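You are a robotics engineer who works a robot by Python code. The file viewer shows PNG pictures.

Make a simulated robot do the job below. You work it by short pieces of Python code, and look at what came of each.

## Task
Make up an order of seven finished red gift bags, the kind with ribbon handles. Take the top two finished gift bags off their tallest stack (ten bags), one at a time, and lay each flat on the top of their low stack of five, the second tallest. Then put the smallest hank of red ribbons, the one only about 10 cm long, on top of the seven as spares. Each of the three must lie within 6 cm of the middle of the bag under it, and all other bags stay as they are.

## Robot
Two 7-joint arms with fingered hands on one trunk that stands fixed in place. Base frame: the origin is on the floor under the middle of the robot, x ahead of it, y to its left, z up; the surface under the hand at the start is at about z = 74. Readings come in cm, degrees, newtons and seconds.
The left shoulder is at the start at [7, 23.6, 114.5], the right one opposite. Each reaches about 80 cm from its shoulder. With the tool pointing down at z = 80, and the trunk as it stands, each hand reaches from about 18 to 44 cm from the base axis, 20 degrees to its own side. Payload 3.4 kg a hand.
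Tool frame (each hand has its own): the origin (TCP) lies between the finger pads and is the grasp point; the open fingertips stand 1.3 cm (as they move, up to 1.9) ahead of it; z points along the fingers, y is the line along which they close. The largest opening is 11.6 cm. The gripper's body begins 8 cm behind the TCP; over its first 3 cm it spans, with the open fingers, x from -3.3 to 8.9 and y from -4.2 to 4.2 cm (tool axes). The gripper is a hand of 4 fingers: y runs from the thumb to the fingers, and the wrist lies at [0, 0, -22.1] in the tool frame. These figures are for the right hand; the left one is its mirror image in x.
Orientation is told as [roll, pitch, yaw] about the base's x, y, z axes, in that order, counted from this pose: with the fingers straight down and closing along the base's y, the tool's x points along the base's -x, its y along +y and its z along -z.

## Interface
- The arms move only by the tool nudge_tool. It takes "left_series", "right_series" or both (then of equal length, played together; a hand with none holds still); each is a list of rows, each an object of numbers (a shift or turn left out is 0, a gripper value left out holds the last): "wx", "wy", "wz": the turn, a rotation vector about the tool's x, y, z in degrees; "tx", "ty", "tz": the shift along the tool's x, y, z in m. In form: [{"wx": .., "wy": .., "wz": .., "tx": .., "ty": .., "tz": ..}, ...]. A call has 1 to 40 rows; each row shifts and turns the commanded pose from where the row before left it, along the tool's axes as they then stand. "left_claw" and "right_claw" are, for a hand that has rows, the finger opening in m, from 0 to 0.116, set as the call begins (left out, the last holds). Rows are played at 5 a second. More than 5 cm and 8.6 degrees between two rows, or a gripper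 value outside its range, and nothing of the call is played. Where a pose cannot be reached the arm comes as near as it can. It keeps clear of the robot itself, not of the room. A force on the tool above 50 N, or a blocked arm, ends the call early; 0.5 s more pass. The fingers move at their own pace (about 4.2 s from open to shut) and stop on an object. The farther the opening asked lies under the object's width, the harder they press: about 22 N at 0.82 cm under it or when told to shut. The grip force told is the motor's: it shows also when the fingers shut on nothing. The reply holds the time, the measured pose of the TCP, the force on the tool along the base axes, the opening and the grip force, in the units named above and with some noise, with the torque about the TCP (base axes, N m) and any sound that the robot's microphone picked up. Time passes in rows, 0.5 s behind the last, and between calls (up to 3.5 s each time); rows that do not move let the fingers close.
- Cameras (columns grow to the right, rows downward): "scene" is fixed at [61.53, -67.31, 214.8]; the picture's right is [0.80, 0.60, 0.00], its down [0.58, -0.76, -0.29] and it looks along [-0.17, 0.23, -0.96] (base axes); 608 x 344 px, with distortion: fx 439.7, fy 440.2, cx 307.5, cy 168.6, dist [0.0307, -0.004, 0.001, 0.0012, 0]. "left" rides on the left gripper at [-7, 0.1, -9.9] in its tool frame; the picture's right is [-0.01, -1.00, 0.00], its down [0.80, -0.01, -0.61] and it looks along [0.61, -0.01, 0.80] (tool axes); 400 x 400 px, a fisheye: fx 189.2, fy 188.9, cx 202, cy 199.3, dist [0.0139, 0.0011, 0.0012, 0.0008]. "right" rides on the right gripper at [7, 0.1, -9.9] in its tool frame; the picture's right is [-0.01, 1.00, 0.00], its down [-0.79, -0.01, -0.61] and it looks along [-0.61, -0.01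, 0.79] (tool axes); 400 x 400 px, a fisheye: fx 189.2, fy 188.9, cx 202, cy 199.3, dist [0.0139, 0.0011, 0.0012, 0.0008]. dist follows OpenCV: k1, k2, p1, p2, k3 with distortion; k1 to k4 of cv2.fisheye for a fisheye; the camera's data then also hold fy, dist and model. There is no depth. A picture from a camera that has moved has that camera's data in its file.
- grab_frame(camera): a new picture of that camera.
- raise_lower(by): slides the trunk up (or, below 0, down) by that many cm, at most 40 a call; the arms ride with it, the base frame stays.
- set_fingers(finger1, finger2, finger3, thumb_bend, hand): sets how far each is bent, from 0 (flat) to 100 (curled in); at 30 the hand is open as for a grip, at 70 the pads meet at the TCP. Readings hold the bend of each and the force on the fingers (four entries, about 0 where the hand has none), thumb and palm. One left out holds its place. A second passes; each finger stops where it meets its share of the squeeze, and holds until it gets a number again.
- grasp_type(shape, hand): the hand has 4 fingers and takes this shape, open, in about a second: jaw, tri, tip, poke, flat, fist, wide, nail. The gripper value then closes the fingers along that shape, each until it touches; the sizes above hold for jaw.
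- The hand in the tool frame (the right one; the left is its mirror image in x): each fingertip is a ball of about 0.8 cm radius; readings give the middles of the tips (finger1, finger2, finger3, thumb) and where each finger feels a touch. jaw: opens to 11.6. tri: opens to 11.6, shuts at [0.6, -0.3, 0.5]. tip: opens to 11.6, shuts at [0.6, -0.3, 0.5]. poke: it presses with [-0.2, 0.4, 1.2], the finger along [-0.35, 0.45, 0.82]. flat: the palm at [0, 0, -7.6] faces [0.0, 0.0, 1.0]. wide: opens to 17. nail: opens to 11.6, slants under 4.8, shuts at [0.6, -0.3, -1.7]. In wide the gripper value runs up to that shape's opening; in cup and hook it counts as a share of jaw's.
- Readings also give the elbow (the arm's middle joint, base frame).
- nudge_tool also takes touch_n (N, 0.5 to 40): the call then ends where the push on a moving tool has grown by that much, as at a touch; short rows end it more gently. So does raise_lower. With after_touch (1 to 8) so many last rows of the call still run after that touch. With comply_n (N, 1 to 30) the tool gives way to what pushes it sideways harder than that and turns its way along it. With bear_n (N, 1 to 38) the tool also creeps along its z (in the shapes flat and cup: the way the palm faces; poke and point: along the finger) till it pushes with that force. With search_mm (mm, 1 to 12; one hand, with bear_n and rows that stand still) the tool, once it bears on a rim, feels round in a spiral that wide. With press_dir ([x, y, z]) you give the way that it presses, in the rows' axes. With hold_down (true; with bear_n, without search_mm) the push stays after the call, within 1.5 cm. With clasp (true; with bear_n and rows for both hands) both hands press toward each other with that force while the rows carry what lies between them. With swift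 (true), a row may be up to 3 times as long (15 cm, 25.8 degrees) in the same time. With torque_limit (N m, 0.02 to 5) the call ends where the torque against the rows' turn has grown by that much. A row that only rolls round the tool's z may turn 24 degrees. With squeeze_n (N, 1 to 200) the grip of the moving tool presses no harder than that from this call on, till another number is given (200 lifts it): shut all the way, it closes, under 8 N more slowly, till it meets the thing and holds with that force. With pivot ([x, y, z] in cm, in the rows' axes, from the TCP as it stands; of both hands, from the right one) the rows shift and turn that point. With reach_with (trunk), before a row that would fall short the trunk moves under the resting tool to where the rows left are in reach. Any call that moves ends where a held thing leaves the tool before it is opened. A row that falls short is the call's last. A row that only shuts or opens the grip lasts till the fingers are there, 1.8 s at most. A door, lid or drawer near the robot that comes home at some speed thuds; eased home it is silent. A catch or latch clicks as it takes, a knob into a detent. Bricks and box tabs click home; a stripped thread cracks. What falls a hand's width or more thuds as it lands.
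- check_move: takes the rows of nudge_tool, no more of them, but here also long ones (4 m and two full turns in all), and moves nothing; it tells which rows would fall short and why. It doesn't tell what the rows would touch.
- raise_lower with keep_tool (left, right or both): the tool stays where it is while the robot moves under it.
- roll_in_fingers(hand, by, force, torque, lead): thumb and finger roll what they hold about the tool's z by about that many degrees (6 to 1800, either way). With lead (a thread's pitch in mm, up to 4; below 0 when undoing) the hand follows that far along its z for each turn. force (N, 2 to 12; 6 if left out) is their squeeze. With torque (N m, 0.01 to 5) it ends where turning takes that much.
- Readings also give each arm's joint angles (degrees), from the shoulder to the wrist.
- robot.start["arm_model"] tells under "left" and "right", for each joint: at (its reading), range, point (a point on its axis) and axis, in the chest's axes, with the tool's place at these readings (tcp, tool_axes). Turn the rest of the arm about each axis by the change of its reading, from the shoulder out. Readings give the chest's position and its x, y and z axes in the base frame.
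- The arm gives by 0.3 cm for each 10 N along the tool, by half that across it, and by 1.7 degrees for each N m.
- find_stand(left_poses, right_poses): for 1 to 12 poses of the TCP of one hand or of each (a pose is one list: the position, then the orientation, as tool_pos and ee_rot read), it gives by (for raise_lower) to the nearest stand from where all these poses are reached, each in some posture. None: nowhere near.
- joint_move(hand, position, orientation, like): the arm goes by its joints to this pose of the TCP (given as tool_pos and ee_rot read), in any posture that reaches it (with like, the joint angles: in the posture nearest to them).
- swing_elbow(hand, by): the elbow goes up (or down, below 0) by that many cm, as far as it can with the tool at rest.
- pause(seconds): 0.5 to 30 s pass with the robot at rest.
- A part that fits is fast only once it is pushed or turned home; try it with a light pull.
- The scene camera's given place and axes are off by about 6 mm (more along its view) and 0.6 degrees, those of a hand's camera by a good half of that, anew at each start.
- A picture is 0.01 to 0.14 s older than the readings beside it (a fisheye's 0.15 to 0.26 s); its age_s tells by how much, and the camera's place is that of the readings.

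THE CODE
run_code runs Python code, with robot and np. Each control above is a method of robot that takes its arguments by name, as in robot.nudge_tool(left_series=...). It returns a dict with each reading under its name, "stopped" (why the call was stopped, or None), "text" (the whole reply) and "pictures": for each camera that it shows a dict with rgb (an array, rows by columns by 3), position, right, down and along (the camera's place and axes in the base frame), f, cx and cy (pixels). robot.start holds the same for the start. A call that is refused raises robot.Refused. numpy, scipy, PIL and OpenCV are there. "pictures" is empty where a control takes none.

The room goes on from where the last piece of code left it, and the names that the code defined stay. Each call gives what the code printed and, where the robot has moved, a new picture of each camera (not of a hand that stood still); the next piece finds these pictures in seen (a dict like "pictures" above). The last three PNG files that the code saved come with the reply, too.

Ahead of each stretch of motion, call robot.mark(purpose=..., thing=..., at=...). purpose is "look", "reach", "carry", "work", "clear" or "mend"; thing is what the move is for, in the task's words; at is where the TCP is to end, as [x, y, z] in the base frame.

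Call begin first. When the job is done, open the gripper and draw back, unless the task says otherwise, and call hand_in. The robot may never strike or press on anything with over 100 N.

Request:
begin()

```text
The code runs in /workdir/runs/start0.
time: 0.0
left_tool_pos: [47.42, -1.46, 103.66]
left_ee_rot: [0.0, 0.0, 0.0]
left_ft_force: [-0.3, 0.5, -0.4]
left_moment: [0.01, 0.02, 0.0]
left_grip_width: 11.57
left_finger_force: 0.0
left_shape: jaw
left_bend: [30.0, 30.0, 30.0, 30.0]
left_finger forces: [0.0, 0.1, 0.0, 0.0, 0.0, 0.0]
left_fingertips: [[-1.95, 6.66, 0.57], [1.93, 6.57, 0.47], [1.82, -6.54, 0.47], [-1.83, -6.64, 0.49]]
left_joint angles: [93.1, 8.4, -73.1, 77.6, -90.8, 107.5, -20.4]
left_elbow: [34.47, 24.78, 117.12]
right_tool_pos: [37.72, -44.57, 99.35]
right_ee_rot: [0.0, 0.2, 0.0]
right_ft_force: [-0.6, -0.5, 0.1]
right_moment: [-0.02, 0.02, -0.02]
right_grip_width: 11.59
right_finger_force: 0.0
right_shape: jaw
right_bend: [30.0, 30.0, 30.0, 30.0]
right_finger forces: [0.1, 0.0, 0.0, 0.0, 0.0, 0.0]
right_fingertips: [[1.89, 6.64, 0.47], [-1.89, 6.6, 0.54], [-1.92, -6.56, 0.5], [1.93, -6.6, 0.52]]
right_joint angles: [-0.9, 79.7, 20.1, 111.1, -93.2, 111.5, 108.5]
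right_elbow: [9.65, -50.94, 110.69]
trunk travel left (down, up): [-65.2, 28.8]
chest position: [0.35, -0.09, 114.47]
chest axes: [[1.0, 0.0, -0.0025], [0.0, 1.0, 0.0017], [0.0025, -0.0017, 1.0]]
at 0 s; pictures: scene, right, left
```

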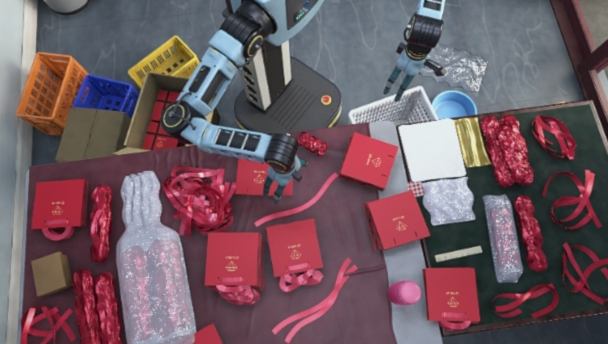

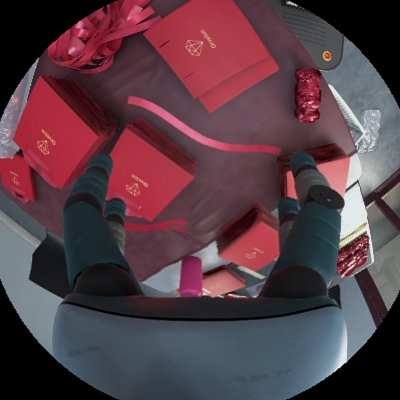

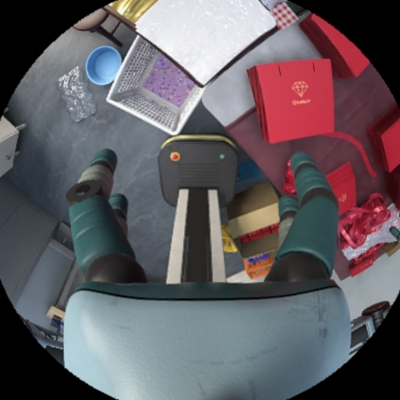

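```python
from PIL import Image
import cv2, json
S=robot.start
print(S.keys())
P=S['pictures']
for k,v in P.items():
    print(k,{a:(b if a!='rgb' else b.shape) for a,b in v.items()})
print(S['arm_model'])
def save(rgb,name,box=None,sc=3):
    im=Image.fromarray(rgb)
    if box: im=im.crop(box)
    im=im.resize((int(im.width*sc),int(im.height*sc)),Image.LANCZOS)
    im.save(name)
save(P['scene']['rgb'],'s.png',None,3)
save(P['right']['rgb'],'r.png',None,3)
save(P['left']['rgb'],'l.png',None,3)
```

```text
dict_keys(['stopped', 'text', 'time', 'left_tool_pos', 'left_ee_rot', 'left_ft_force', 'left_moment', 'left_grip_width', 'left_finger_force', 'left_shape', 'left_bend', 'left_finger forces', 'left_fingertips', 'left_joint angles', 'left_elbow', 'right_tool_pos', 'right_ee_rot', 'right_ft_force', 'right_moment', 'right_grip_width', 'right_finger_force', 'right_shape', 'right_bend', 'right_finger forces', 'right_fingertips', 'right_joint angles', 'right_elbow', 'trunk travel left (down, up)', 'chest position', 'chest axes', 'pictures', 'arm_model'])
scene {'position': array([ 61.53, -67.31, 214.8 ]), 'right': array([0.7986, 0.6019, 0.    ]), 'down': array([ 0.5761, -0.7643, -0.2896]), 'along': array([-0.1743,  0.2313, -0.9571]), 'f': 439.7, 'cx': 307.5, 'cy': 168.6, 'fy': 440.2, 'dist': array([ 0.0307, -0.004 ,  0.001 ,  0.0012,  0.    ]), 'model': 'radial', 'age_s': 0.039, 'rgb': (344, 608, 3)}
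right {'position': array([ 30.78, -44.44, 109.2 ]), 'right': array([7.4e-03, 1.0e+00, 8.0e-04]), 'down': array([ 0.7957, -0.0063,  0.6057]), 'along': array([ 0.6057, -0.0039, -0.7957]), 'f': 189.2, 'cx': 202.0, 'cy': 199.3, 'fy': 188.9, 'dist': array([0.0139, 0.0011, 0.0012, 0.0008]), 'model': 'fisheye', 'age_s': 0.164, 'rgb': (400, 400, 3)}
left {'position': array([ 54.48,  -1.34, 113.58]), 'right': array([ 0.0109, -1.    , -0.0012]), 'down': array([-0.7937, -0.0093,  0.6083]), 'along': array([-0.6083, -0.0056, -0.7937]), 'f': 189.2, 'cx': 202.0, 'cy': 199.3, 'fy': 188.9, 'dist': array([0.0139, 0.0011, 0.0012, 0.0008]), 'model': 'fisheye', 'age_s': 0.186, 'rgb': (400, 400, 3)}
{'left': {'at': [93.08, 8.38, -73.09, 77.62, -90.79, 107.54, -20.42], 'range': [[-66.0, 170.0], [-23.0, 147.0], [-147.0, 147.0], [2.0, 144.0], [-164.0, 164.0], [-115.0, 115.0], [-172.0, 172.0]], 'point': [[6.72, 17.11, 0.0], [6.72, 23.8, -0.01], [14.82, 25.0, 0.44], [34.08, 25.08, 2.36], [40.0, 17.4, 5.29], [46.85, -1.03, 11.58], [46.87, -1.04, 6.08]], 'axis': [[0.0, -1.0, 0.0017], [-0.0562, 0.0017, 0.9984], [-0.9878, -0.1459, -0.0553], [0.0961, -0.2894, -0.9524], [-0.3318, 0.8927, -0.3048], [0.937, 0.3493, 0.0028], [-0.0038, 0.0023, 1.0]], 'slides': [False, False, False, False, False, False, False], 'tcp': [46.93, -1.08, -10.56], 'tool_axes': [[-1.0, -0.0003, -0.0038], [-0.0003, 1.0, -0.0023], [0.0038, -0.0023, -1.0]]}, 'right': {'at': [-0.87, 79.74, 20.11, 111.06, -93.17, 111.46, 108.48], 'range': [[-66.0, 170.0], [-23.0, 147.0], [-147.0, 147.0], [2.0, 144.0], [-164.0, 164.0], [-115.0, 115.0], [-172.0, 172.0]], 'point': [[6.72, -16.73, 0.05], [6.72, -23.42, 0.07], [6.7, -31.49, -1.38], [9.36, -50.51, -3.83], [18.88, -50.32, -0.39], [37.06, -44.19, 7.21], [37.08, -44.21, 1.71]], 'axis': [[0.0, -1.0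, 0.0017], [-0.9999, 0.0, 0.0127], [-0.0023, -0.9843, -0.1765], [-0.3321, -0.1658, 0.9286], [0.881, 0.297, 0.3682], [-0.3179, 0.9481, -0.004], [0.0036, -0.003, -1.0]], 'slides': [False, False, False, False, False, False, False], 'tcp': [37.14, -44.26, -14.93], 'tool_axes': [[-1.0, -0.0011, -0.0036], [-0.0011, 1.0, -0.003], [0.0036, -0.003, -1.0]]}}
at 0 s; pictures: s.png, r.png, l.png
```

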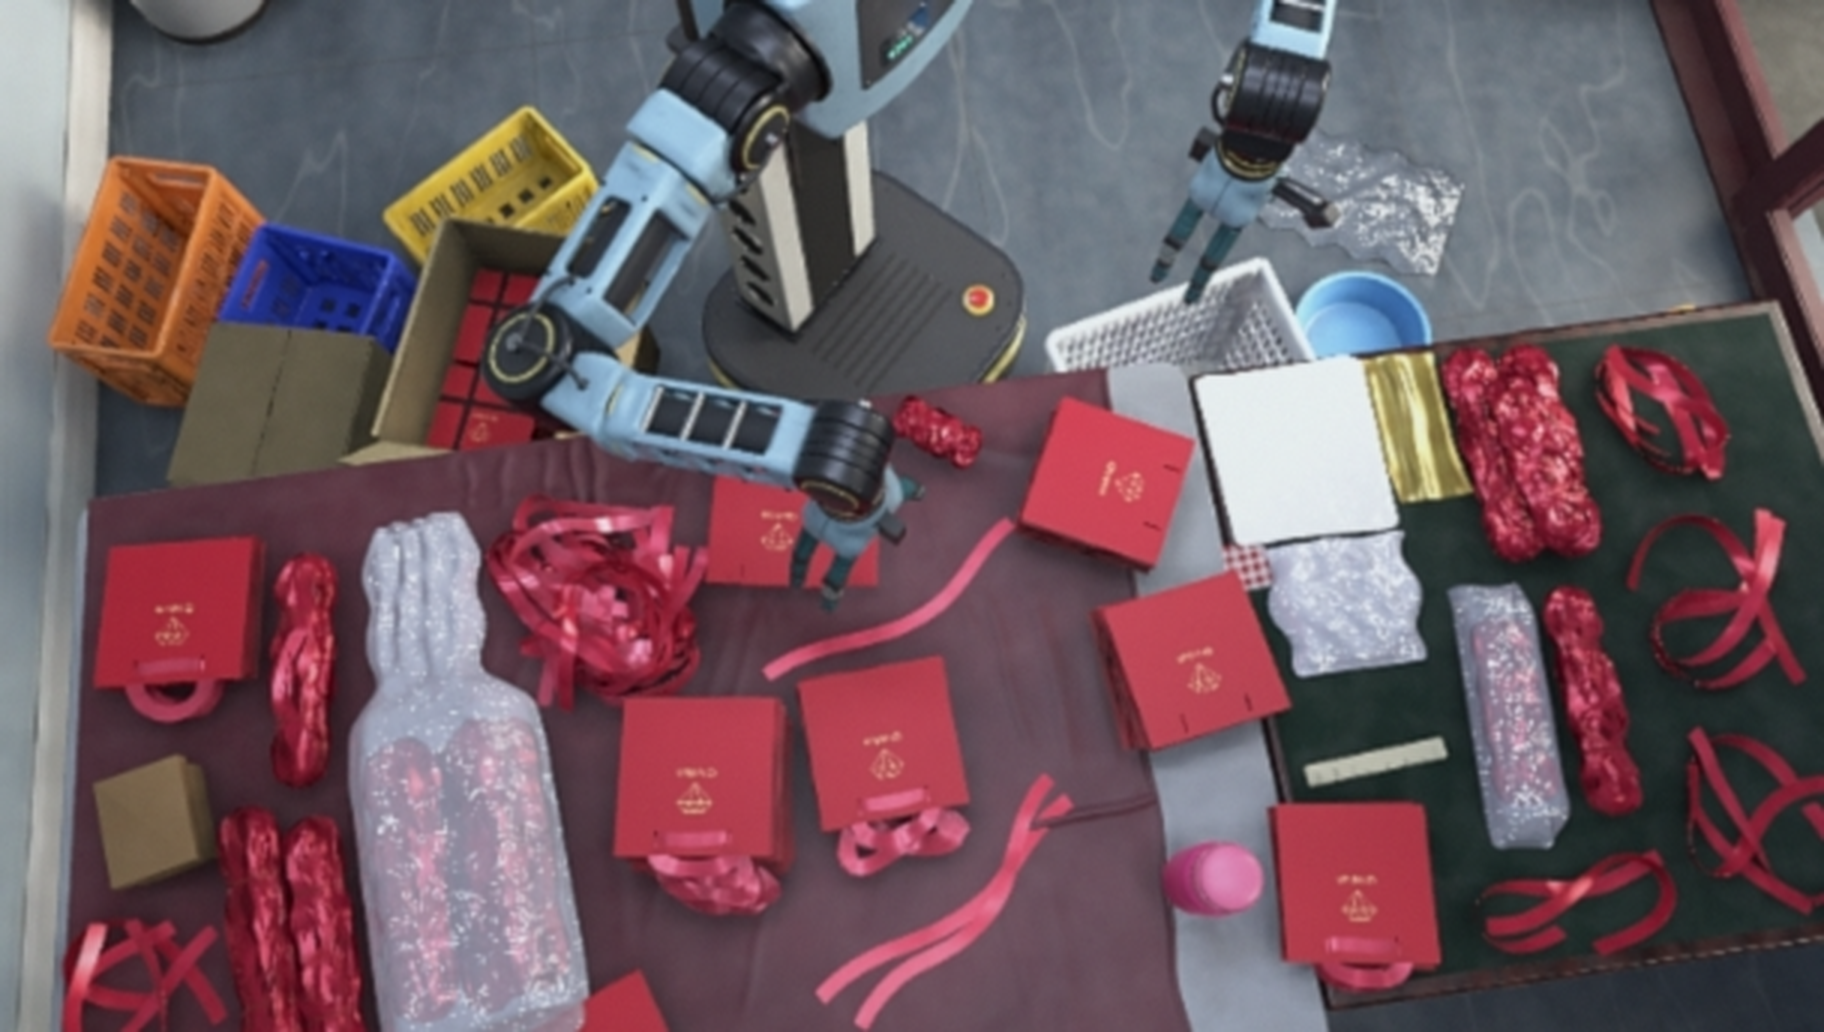

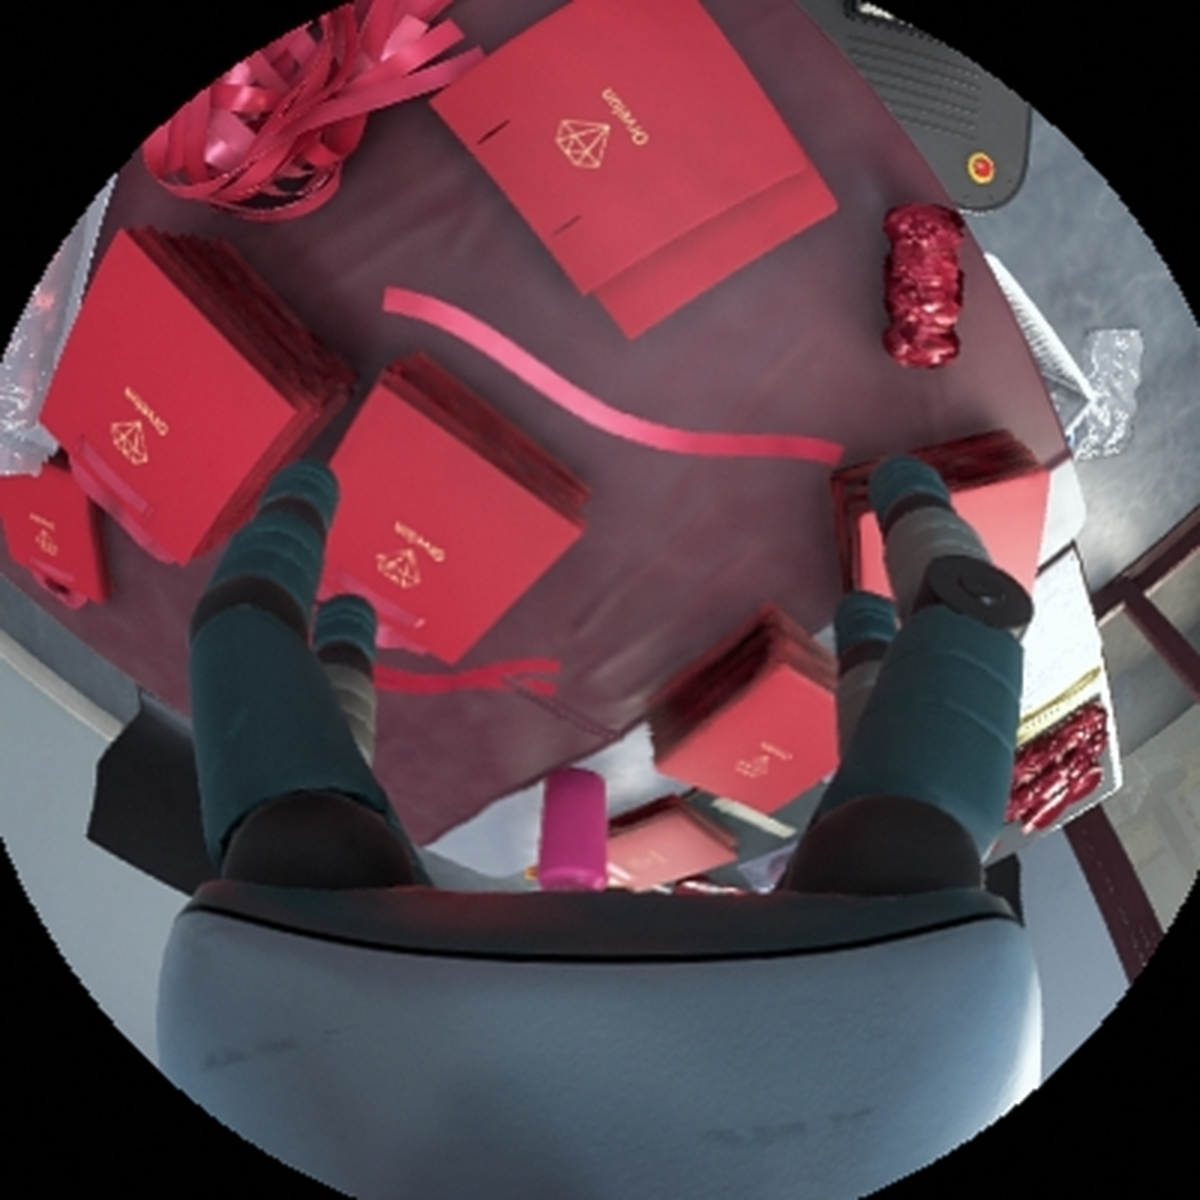

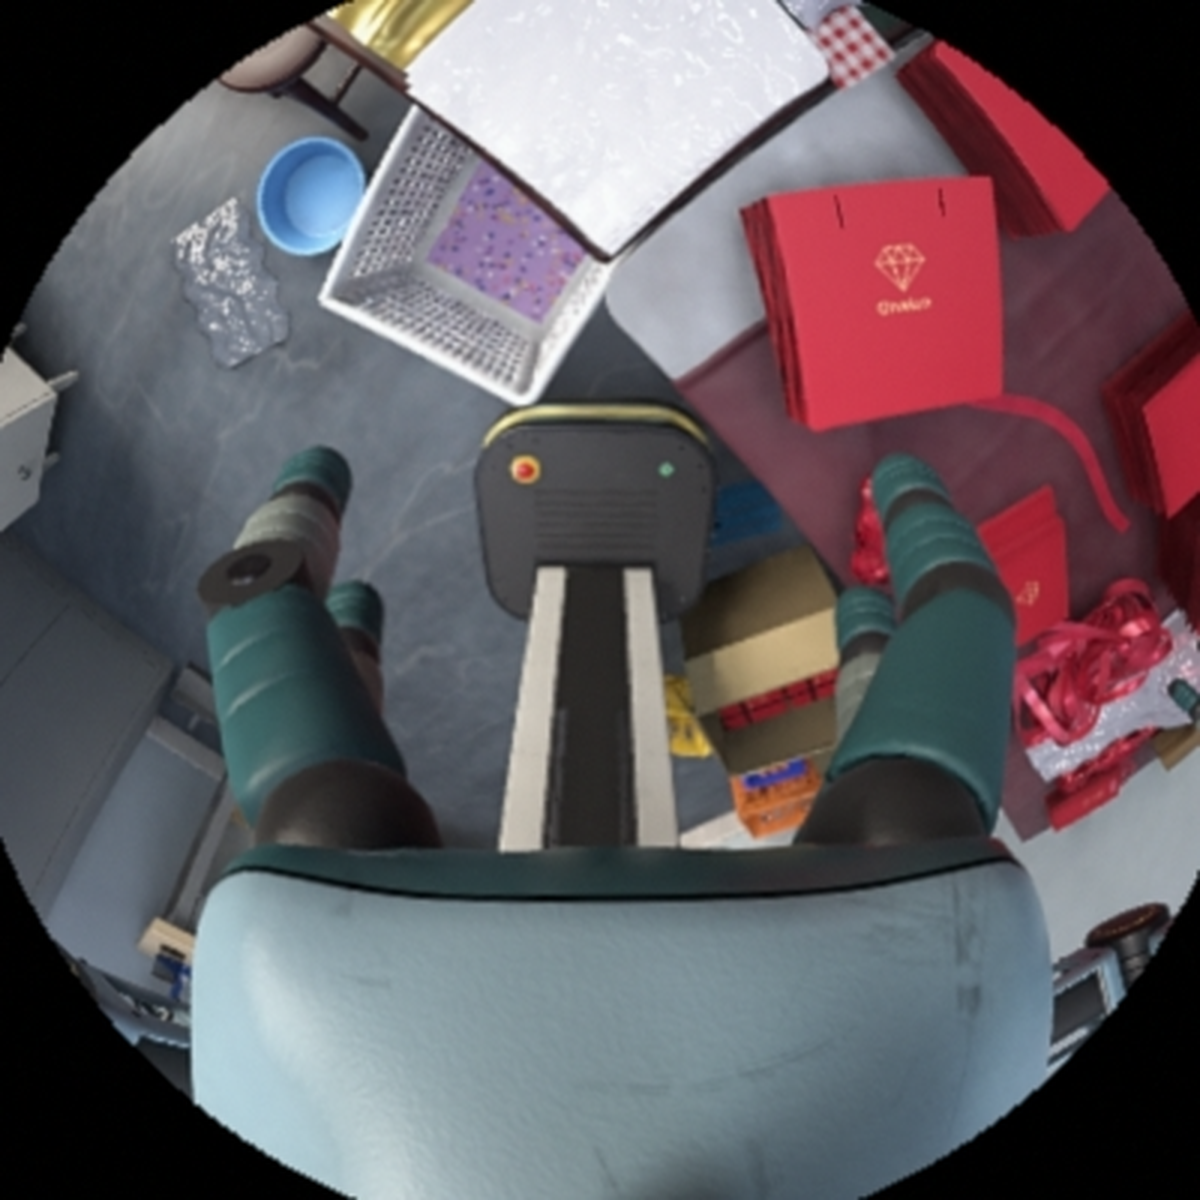

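```python
def avg(cam,n=8):
    fr=[robot.grab_frame(camera=cam) for _ in range(n)]
    ps=[f['pictures'][cam] for f in fr]
    p=dict(ps[-1]); p['rgb']=np.clip(np.mean([q['rgb'].astype(float) for q in ps],0),0,255).astype(np.uint8)
    return p
s0=avg('scene'); r0=avg('right'); l0=avg('left')
def crop(p,name,box,sc=8,gamma=1.0,grid=True):
    from PIL import ImageDraw
    rgb=(255*(p['rgb']/255.)**gamma).astype(np.uint8)
    im=Image.fromarray(rgb).crop(box)
    im=im.resize((im.width*sc,im.height*sc),Image.BICUBIC)
    d=ImageDraw.Draw(im)
    if grid:
        for x in range((box[0]//10+1)*10,box[2],10):
            X=(x-box[0]+.5)*sc; d.line([X,0,X,8],fill='yellow'); d.text((X+2,8),str(x),fill='yellow')
        for y in range((box[1]//10+1)*10,box[3],10):
            Y=(y-box[1]+.5)*sc; d.line([0,Y,8,Y],fill='yellow'); d.text((10,Y-4),str(y),fill='yellow')
    im.save(name)
    return im
crop(s0,'s.png',(190,205,340,315),10)
crop(r0,'r.png',(0,65,130,200),9,0.7)
crop(r0,'r2.png',(90,105,210,235),9,0.7)
print(robot.pause.__doc__)
```

```text
None
at 0 s; pictures: s.png, r.png, r2.png
```

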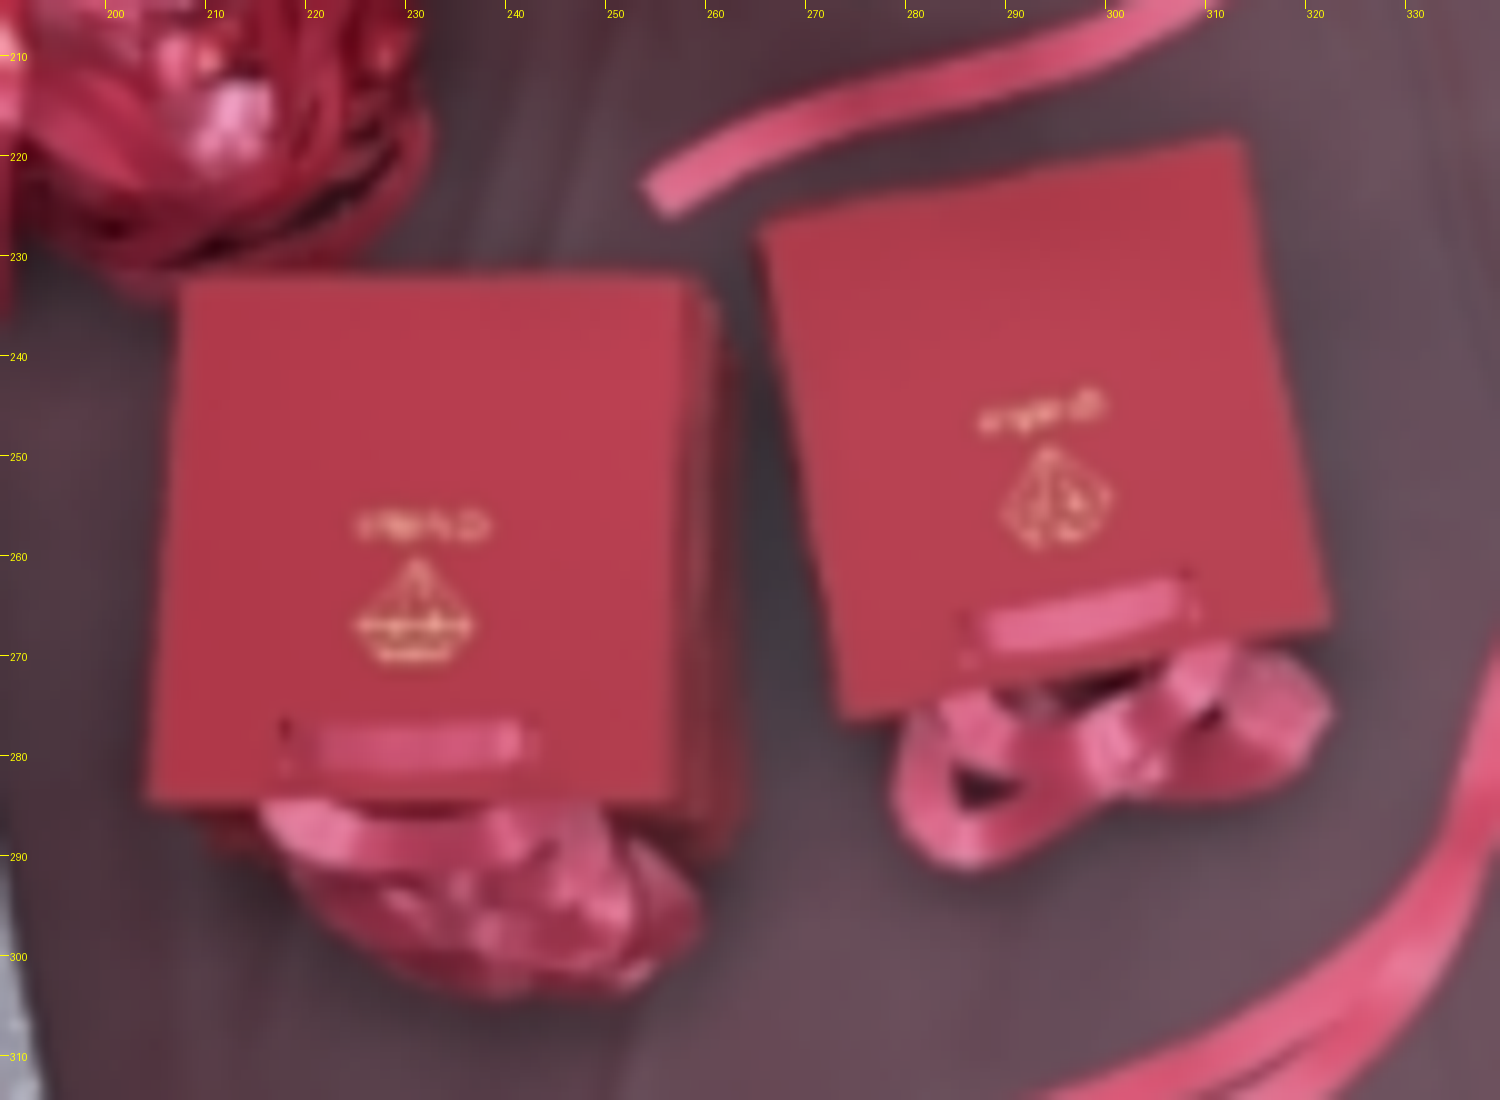

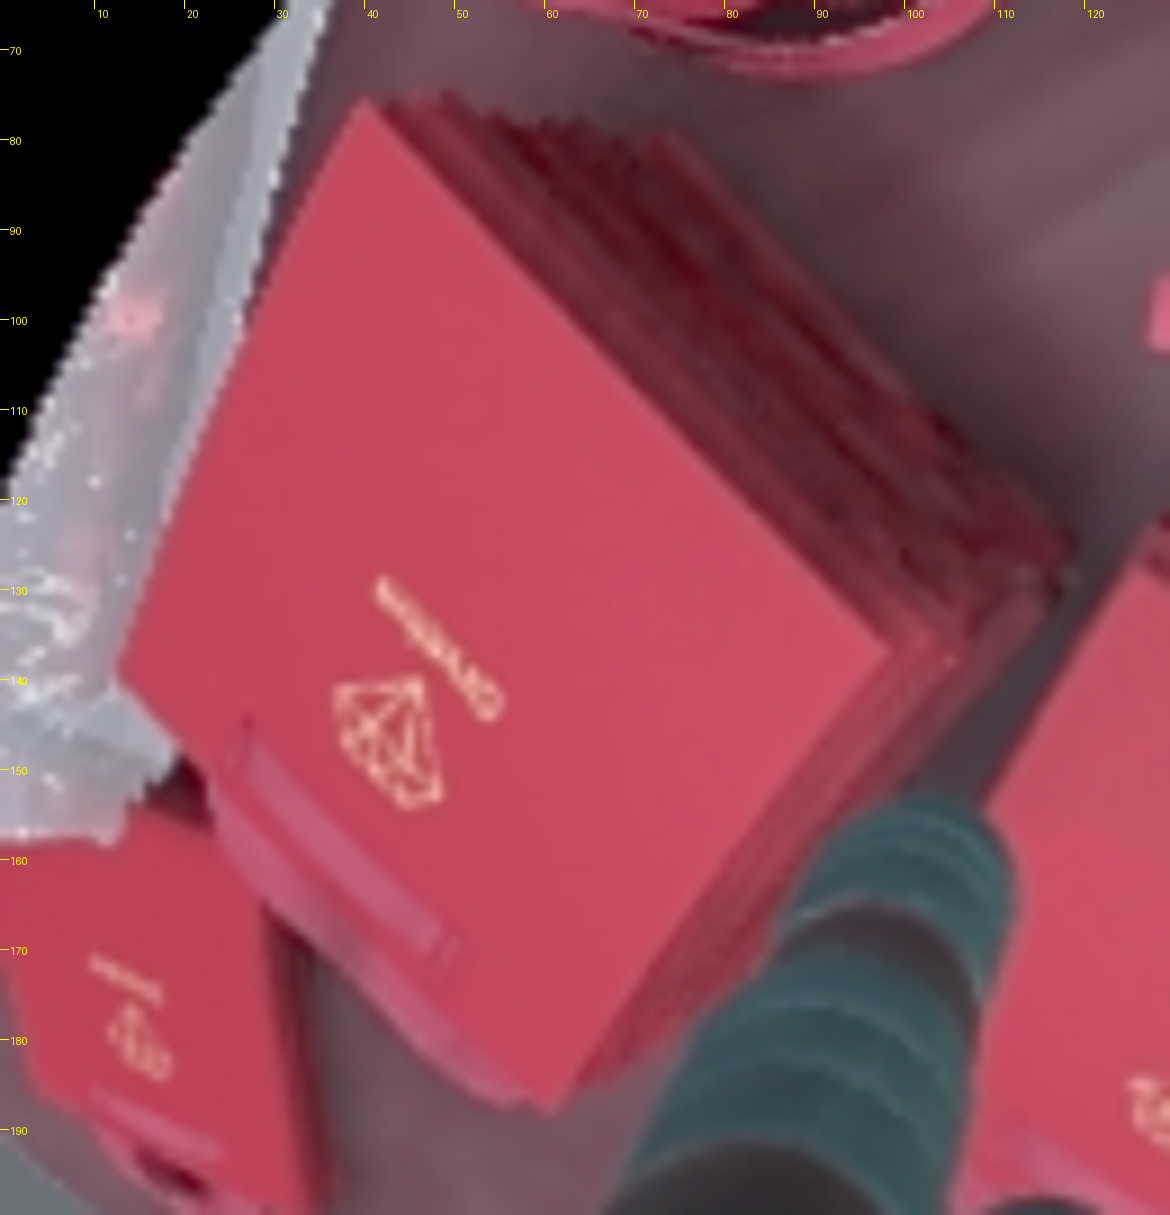

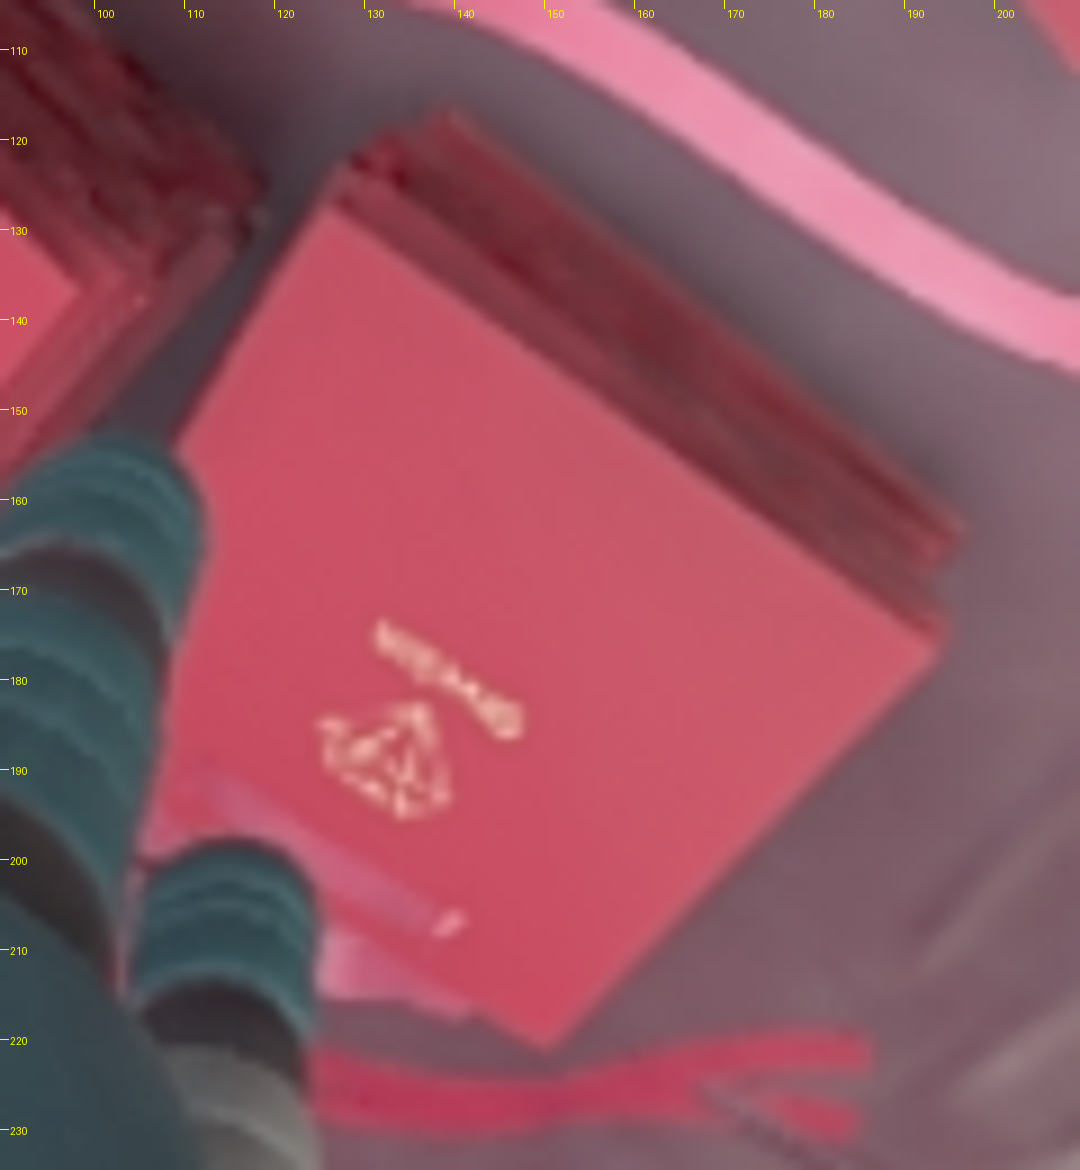

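```python
def KD(p): return np.array([[p['f'],0,p['cx']],[0,p['fy'],p['cy']],[0,0,1.]]),np.array(p['dist'],float)
def Rc(p): return np.array([p['right'],p['down'],p['along']],float).T
def ray(p,uv):
    K,D=KD(p); a=np.array(uv,float).reshape(1,1,2)
    if p['model']=='fisheye':
        x=(uv[0]-p['cx'])/p['f']; y=(uv[1]-p['cy'])/p['fy']; td=np.hypot(x,y); t=td
        for _ in range(20): t=td/(1+D[0]*t**2+D[1]*t**4+D[2]*t**6+D[3]*t**8)
        d=np.array([np.sin(t)*x/td,np.sin(t)*y/td,np.cos(t)])
    else:
        n=cv2.undistortPoints(a,K,D).ravel(); d=np.array([n[0],n[1],1.])
    d=Rc(p)@d
    return np.array(p['position'],float),d/np.linalg.norm(d)
def proj(p,X):
    K,D=KD(p); c=Rc(p).T@(np.array(X,float)-p['position'])
    if p['model']=='fisheye':
        r=np.hypot(c[0],c[1]); t=np.arctan2(r,c[2]); td=t*(1+D[0]*t**2+D[1]*t**4+D[2]*t**6+D[3]*t**8)
        return np.array([p['cx']+p['f']*td*c[0]/r,p['cy']+p['fy']*td*c[1]/r])
    return cv2.projectPoints(c.reshape(1,1,3),np.zeros(3),np.zeros(3),K,D)[0].ravel()
def onz(p,uv,z):
    o,d=ray(p,uv); return o+d*(z-o[2])/d[2]
def tri(*obs):
    A=np.zeros((3,3));b=np.zeros(3);rs=[ray(p,uv) for p,uv in obs]
    for o,d in rs:
        M=np.eye(3)-np.outer(d,d);A+=M;b+=M@o
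    X=np.linalg.solve(A,b)
    return X,[np.linalg.norm(np.cross(X-o,d)) for o,d in rs]
np.set_printoptions(precision=2,suppress=True)
def c2(box,sc,x,y): return (box[0]+x/sc-.5,box[1]+y/sc-.5)
bs=(190,205);br=(0,65);br2=(90,105)
As=[c2(bs,10,*q) for q in [(183,277),(685,275),(668,803),(143,803)]]
Ar=[c2(br,9,*q) for q in [(365,97),(890,652),(552,1115),(115,670)]]
for a,b in zip(As,Ar): print('A',tri((s0,a),(r0,b)))
Bs=[c2(bs,10,*q) for q in [(758,228),(1241,135),(1333,625),(840,723)]]
Br=[c2(br2,9,*q) for q in [(325,203),(942,648),(547,1052)]]
for a,b in zip(Bs,Br): print('B',tri((s0,a),(r0,b)))
print('ribbon end',tri((s0,c2(bs,10,655,200)),(r0,(386/3-.5,299/3-.5))))
print('ribbon end2',tri((s0,(1010/3-.5,524/3-.5)),(r0,(840/3-.5,453/3-.5))))
print('flat corner',tri((s0,(878/3-.5,585/3-.5)),(r0,(632/3-.5,339/3-.5))))
print('hank',tri((s0,(937/3-.5,430/3-.5)),(r0,(922/3-.5,285/3-.5))))
crop(s0,'s.png',(280,115,350,170),14)
crop(r0,'r.png',(275,50,345,135),12)
```

```text
A (array([ 25.96, -69.28,  83.61]), [np.float64(0.15824438620274695), np.float64(0.15824438620274717)])
A (array([ 37.95, -60.16,  83.93]), [np.float64(0.20829450433676744), np.float64(0.2082945043367555)])
A (array([ 47.03, -72.25,  83.87]), [np.float64(0.16633933409101564), np.float64(0.16633933409103796)])
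A (array([ 34.98, -81.36,  83.74]), [np.float64(0.164712860028311), np.float64(0.16471286002830907)])
B (array([ 38.05, -57.37,  79.37]), [np.float64(0.2772471860819414), np.float64(0.27724718608194865)])
B (array([ 48.09, -46.12,  79.53]), [np.float64(0.1576976052994317), np.float64(0.15769760529943522)])
B (array([ 59.23, -56.31,  79.68]), [np.float64(0.21759709550673278), np.float64(0.21759709550672815)])
ribbon end (array([ 33.91, -58.3 ,  73.93]), [np.float64(0.2700456111027084), np.float64(0.27004561110271375)])
ribbon end2 (array([ 44.66, -28.98,  74.72]), [np.float64(0.2989291671308676), np.float64(0.29892916713087986)])
flat corner (array([ 37.41, -43.26,  74.69]), [np.float64(0.2753347854363823), np.float64(0.2753347854363694)])
hank (array([ 32.26, -26.05,  77.11]), [np.float64(0.052586665468983114), np.float64(0.05258666546899678)])
at 0 s; pictures: s.png, r.png
```

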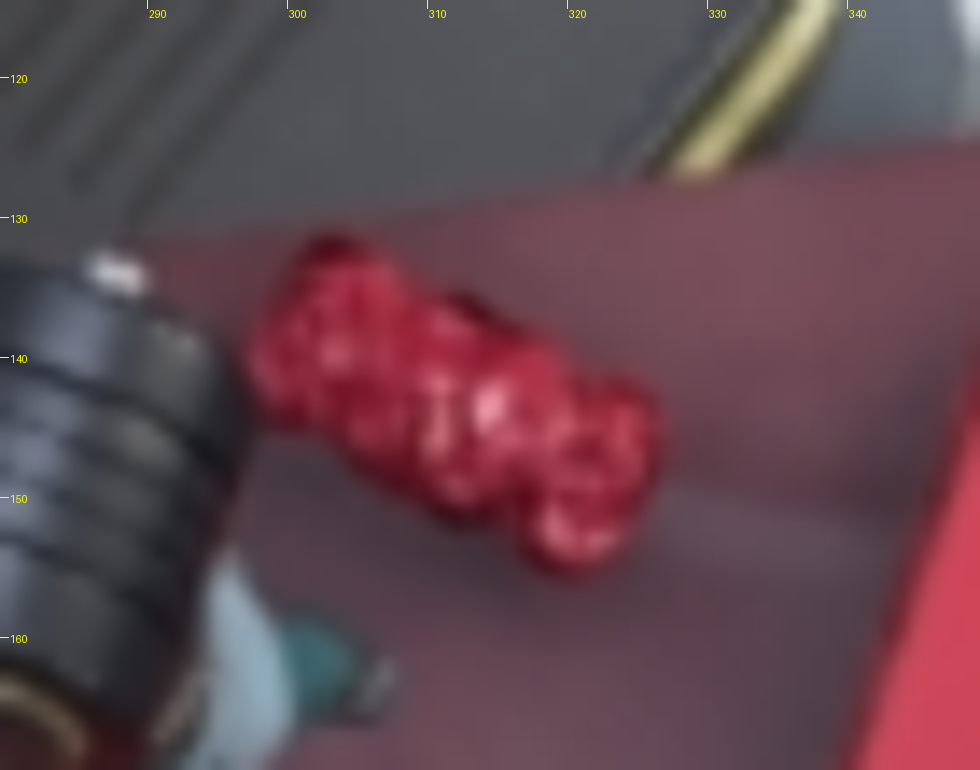

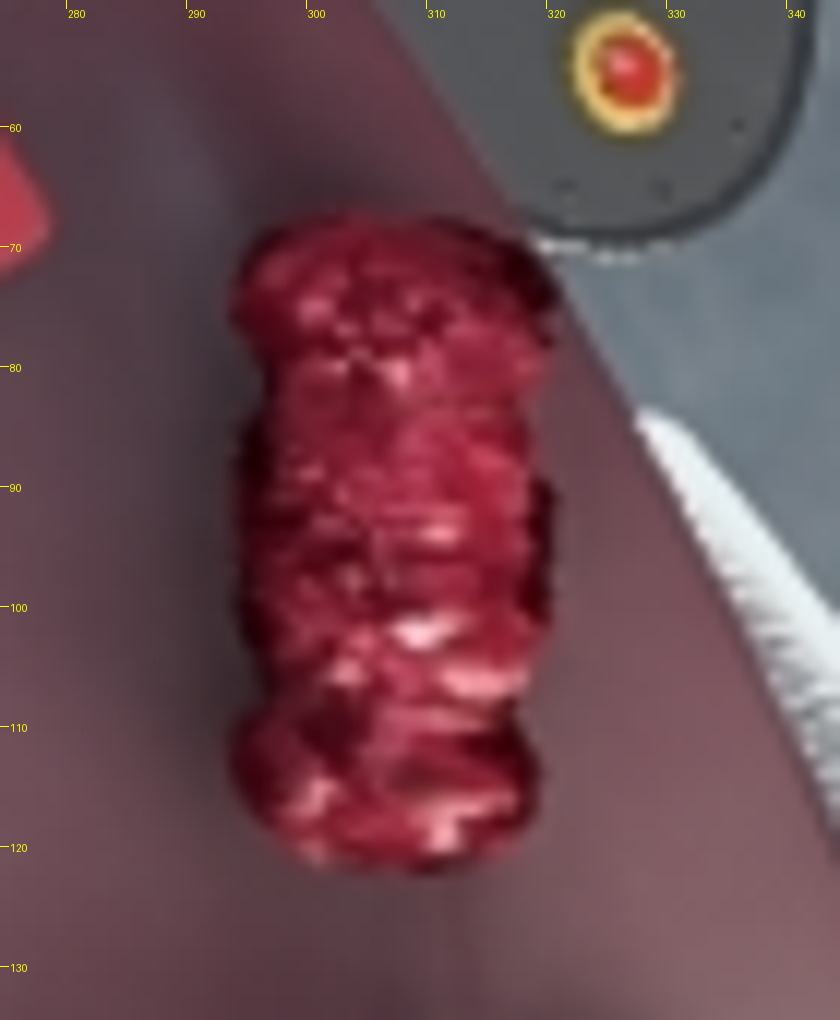

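```python
from scipy.spatial.transform import Rotation as Rot, Slerp
R0=np.diag([-1.,1,-1])
def Rtool(rpy): return Rot.from_euler('xyz',rpy,degrees=True).as_matrix()@R0
st=dict(robot.start)
def rows_from(poses,p0,Rr0):
    rows=[];p=np.array(p0,float);R=Rr0
    for q,Q in poses:
        t=R.T@(np.array(q)-p)/100; w=Rot.from_matrix(R.T@Q).as_rotvec(degrees=True)
        rows.append(dict(tx=float(t[0]),ty=float(t[1]),tz=float(t[2]),wx=float(w[0]),wy=float(w[1]),wz=float(w[2])))
        p=np.array(q,float);R=Q
    return rows
p0=st['right_tool_pos'];Rr=Rtool(st['right_ee_rot'])
seq=[([36.5,-70.8,92],-52.8),([36.5,-70.8,83],-52.8),([36.5,-70.8,87],-52.8),([48.9,-56.5,87],-41.8),([48.9,-56.5,79.5],-41.8),([48.9,-56.5,88],-41.8),([32.3,-26,88],12),([32.3,-26,76],12)]
r=robot.check_move(right_series=rows_from([(q,Rtool([0,0,y])) for q,y in seq],p0,Rr))
print(r['text'])
print(robot.find_stand(right_poses=[list(q)+[0,0,y] for q,y in seq])['text'])
for uv in [(299.5,136.5),(324,150.5),(313,136),(309,150.5)]: print(onz(s0,uv,76))
for uv in [(306,68),(307,122),(294,95),(320,95)]: print(onz(r0,uv,76))
crop(s0,'s.png',(20,165,110,250),8)
crop(s0,'s2.png',(410,255,500,340),8)
crop(r0,'r.png',(0,140,60,215),10,.7)
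```

```text
right hand would fall short: row 5 (row 5: joint 1 at its end (1 is at the shoulder); short by 2.4 cm and 0.0 degrees; another posture of the arm reaches the last pose; with reach_with the robot looks for a place from which the rows are in reach)
right fingertips at the last pose, as now bent (base frame): [[28.9, -19.9, 75.4], [32.6, -19.1, 75.5], [35.4, -32.0, 75.5], [31.7, -32.8, 75.5]]
by: None
[ 27.3  -26.37  76.  ]
[ 36.86 -25.41  76.  ]
[ 30.83 -23.48  76.  ]
[ 32.86 -28.43  76.  ]
[ 27.45 -26.3   76.  ]
[ 37.64 -24.42  76.  ]
[ 32.87 -28.1   76.  ]
[ 31.9  -22.56  76.  ]
at 0 s; pictures: scene, s.png, s2.png, r.png
```

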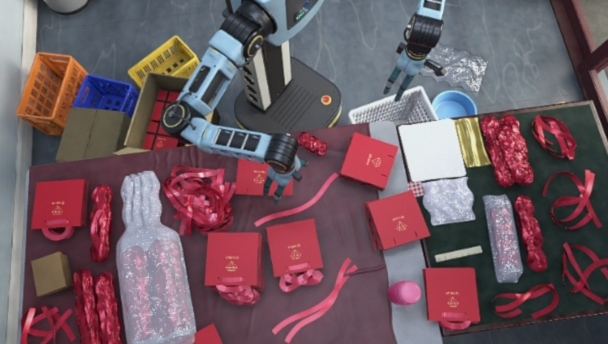

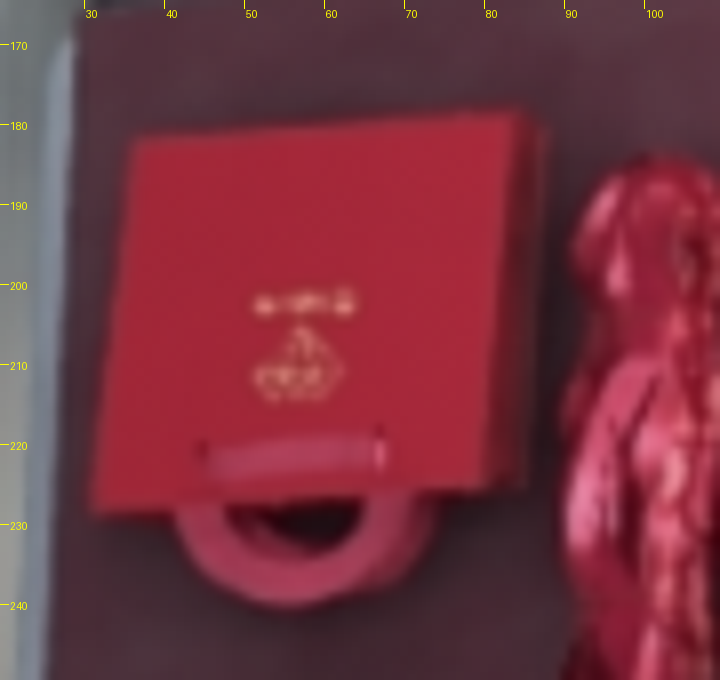

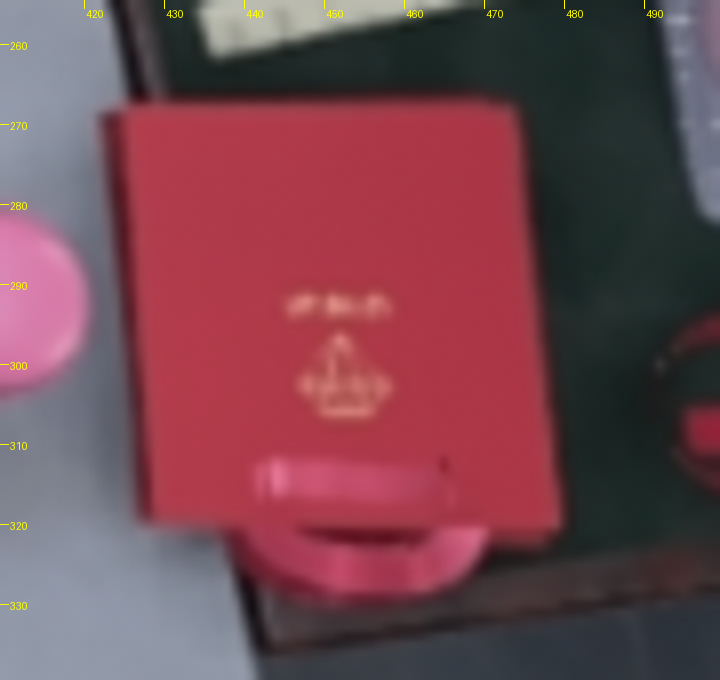

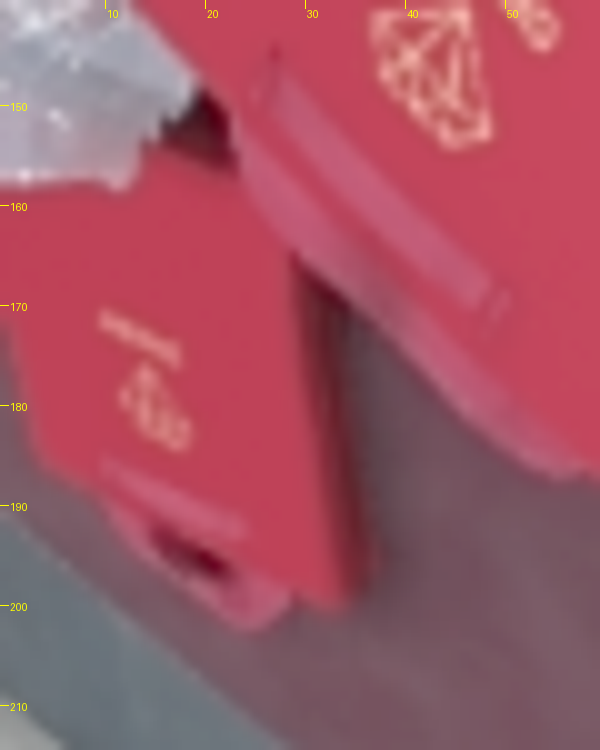

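```python
AM=robot.start['arm_model']['right']
def fk(q,chest=None):
    R=np.eye(3);t=np.zeros(3);pts=[]
    for i in range(7):
        a=np.array(AM['axis'][i]);a=a/np.linalg.norm(a);p=np.array(AM['point'][i])
        pts.append(R@p+t)
        Ri=Rot.from_rotvec(a*np.radians(q[i]-AM['at'][i])).as_matrix()
        t=R@(p-Ri@p)+t;R=R@Ri
    return R@np.array(AM['tcp'])+t,R@np.array(AM['tool_axes']).T,np.array(pts)
q=np.array(AM['at'])
for e in (2,10,15,20,30,40,50):
    q2=q.copy();q2[3]=e;_,_,pts=fk(q2);print(e,np.linalg.norm(pts[5]-pts[1]))
sh=np.array(AM['point'][1])+st['chest position']
for p,y in seq:
    print(p,np.linalg.norm(np.array(p)+[0,0,22.1]-sh), robot.find_stand(right_poses=[list(p)+[0,0,y]])['text'])
for nm,box,pts in [('left',(20,165),[(133,138),(510,107),(478,488),(88,515)]),('right',(410,255),[(124,103),(518,101),(563,533),(150,522)])]:
    for z in (76,77,78,79.5):
        X=[onz(s0,c2(box,8,*q),z) for q in pts]
        print(nm,z,np.array([np.linalg.norm(X[i]-X[(i+1)%4]) for i in range(4)]))
```

```text
2 57.78467907060568
10 57.973586754250306
15 57.948608778087824
20 57.813615467594744
30 57.21482960910517
40 56.18182399655162
50 54.72252932157792
[36.5, -70.8, 92] 55.7015493500854 by: None
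[36.5, -70.8, 83] 56.494093496577136 by: None
[36.5, -70.8, 87] 55.96483360111061 by: None
[48.9, -56.5, 87] 53.550747893937015 by: 0.0
[48.9, -56.5, 79.5] 54.82273798343165 by: -10.0
[48.9, -56.5, 88] 53.45841935560758 by: 0.0
[32.3, -26, 88] 25.73842652533367 by: 0.0
[32.3, -26, 76] 30.216330022026163 by: 0.0
left 76 [14.93 15.6  14.96 15.31]
left 77 [14.82 15.49 14.85 15.2 ]
left 78 [14.71 15.37 14.74 15.09]
left 79.5 [14.55 15.21 14.58 14.92]
right 76 [15.03 15.55 15.16 15.13]
right 77 [14.92 15.44 15.05 15.02]
right 78 [14.82 15.33 14.94 14.91]
right 79.5 [14.65 15.16 14.78 14.75]
at 0 s; pictures: scene
```

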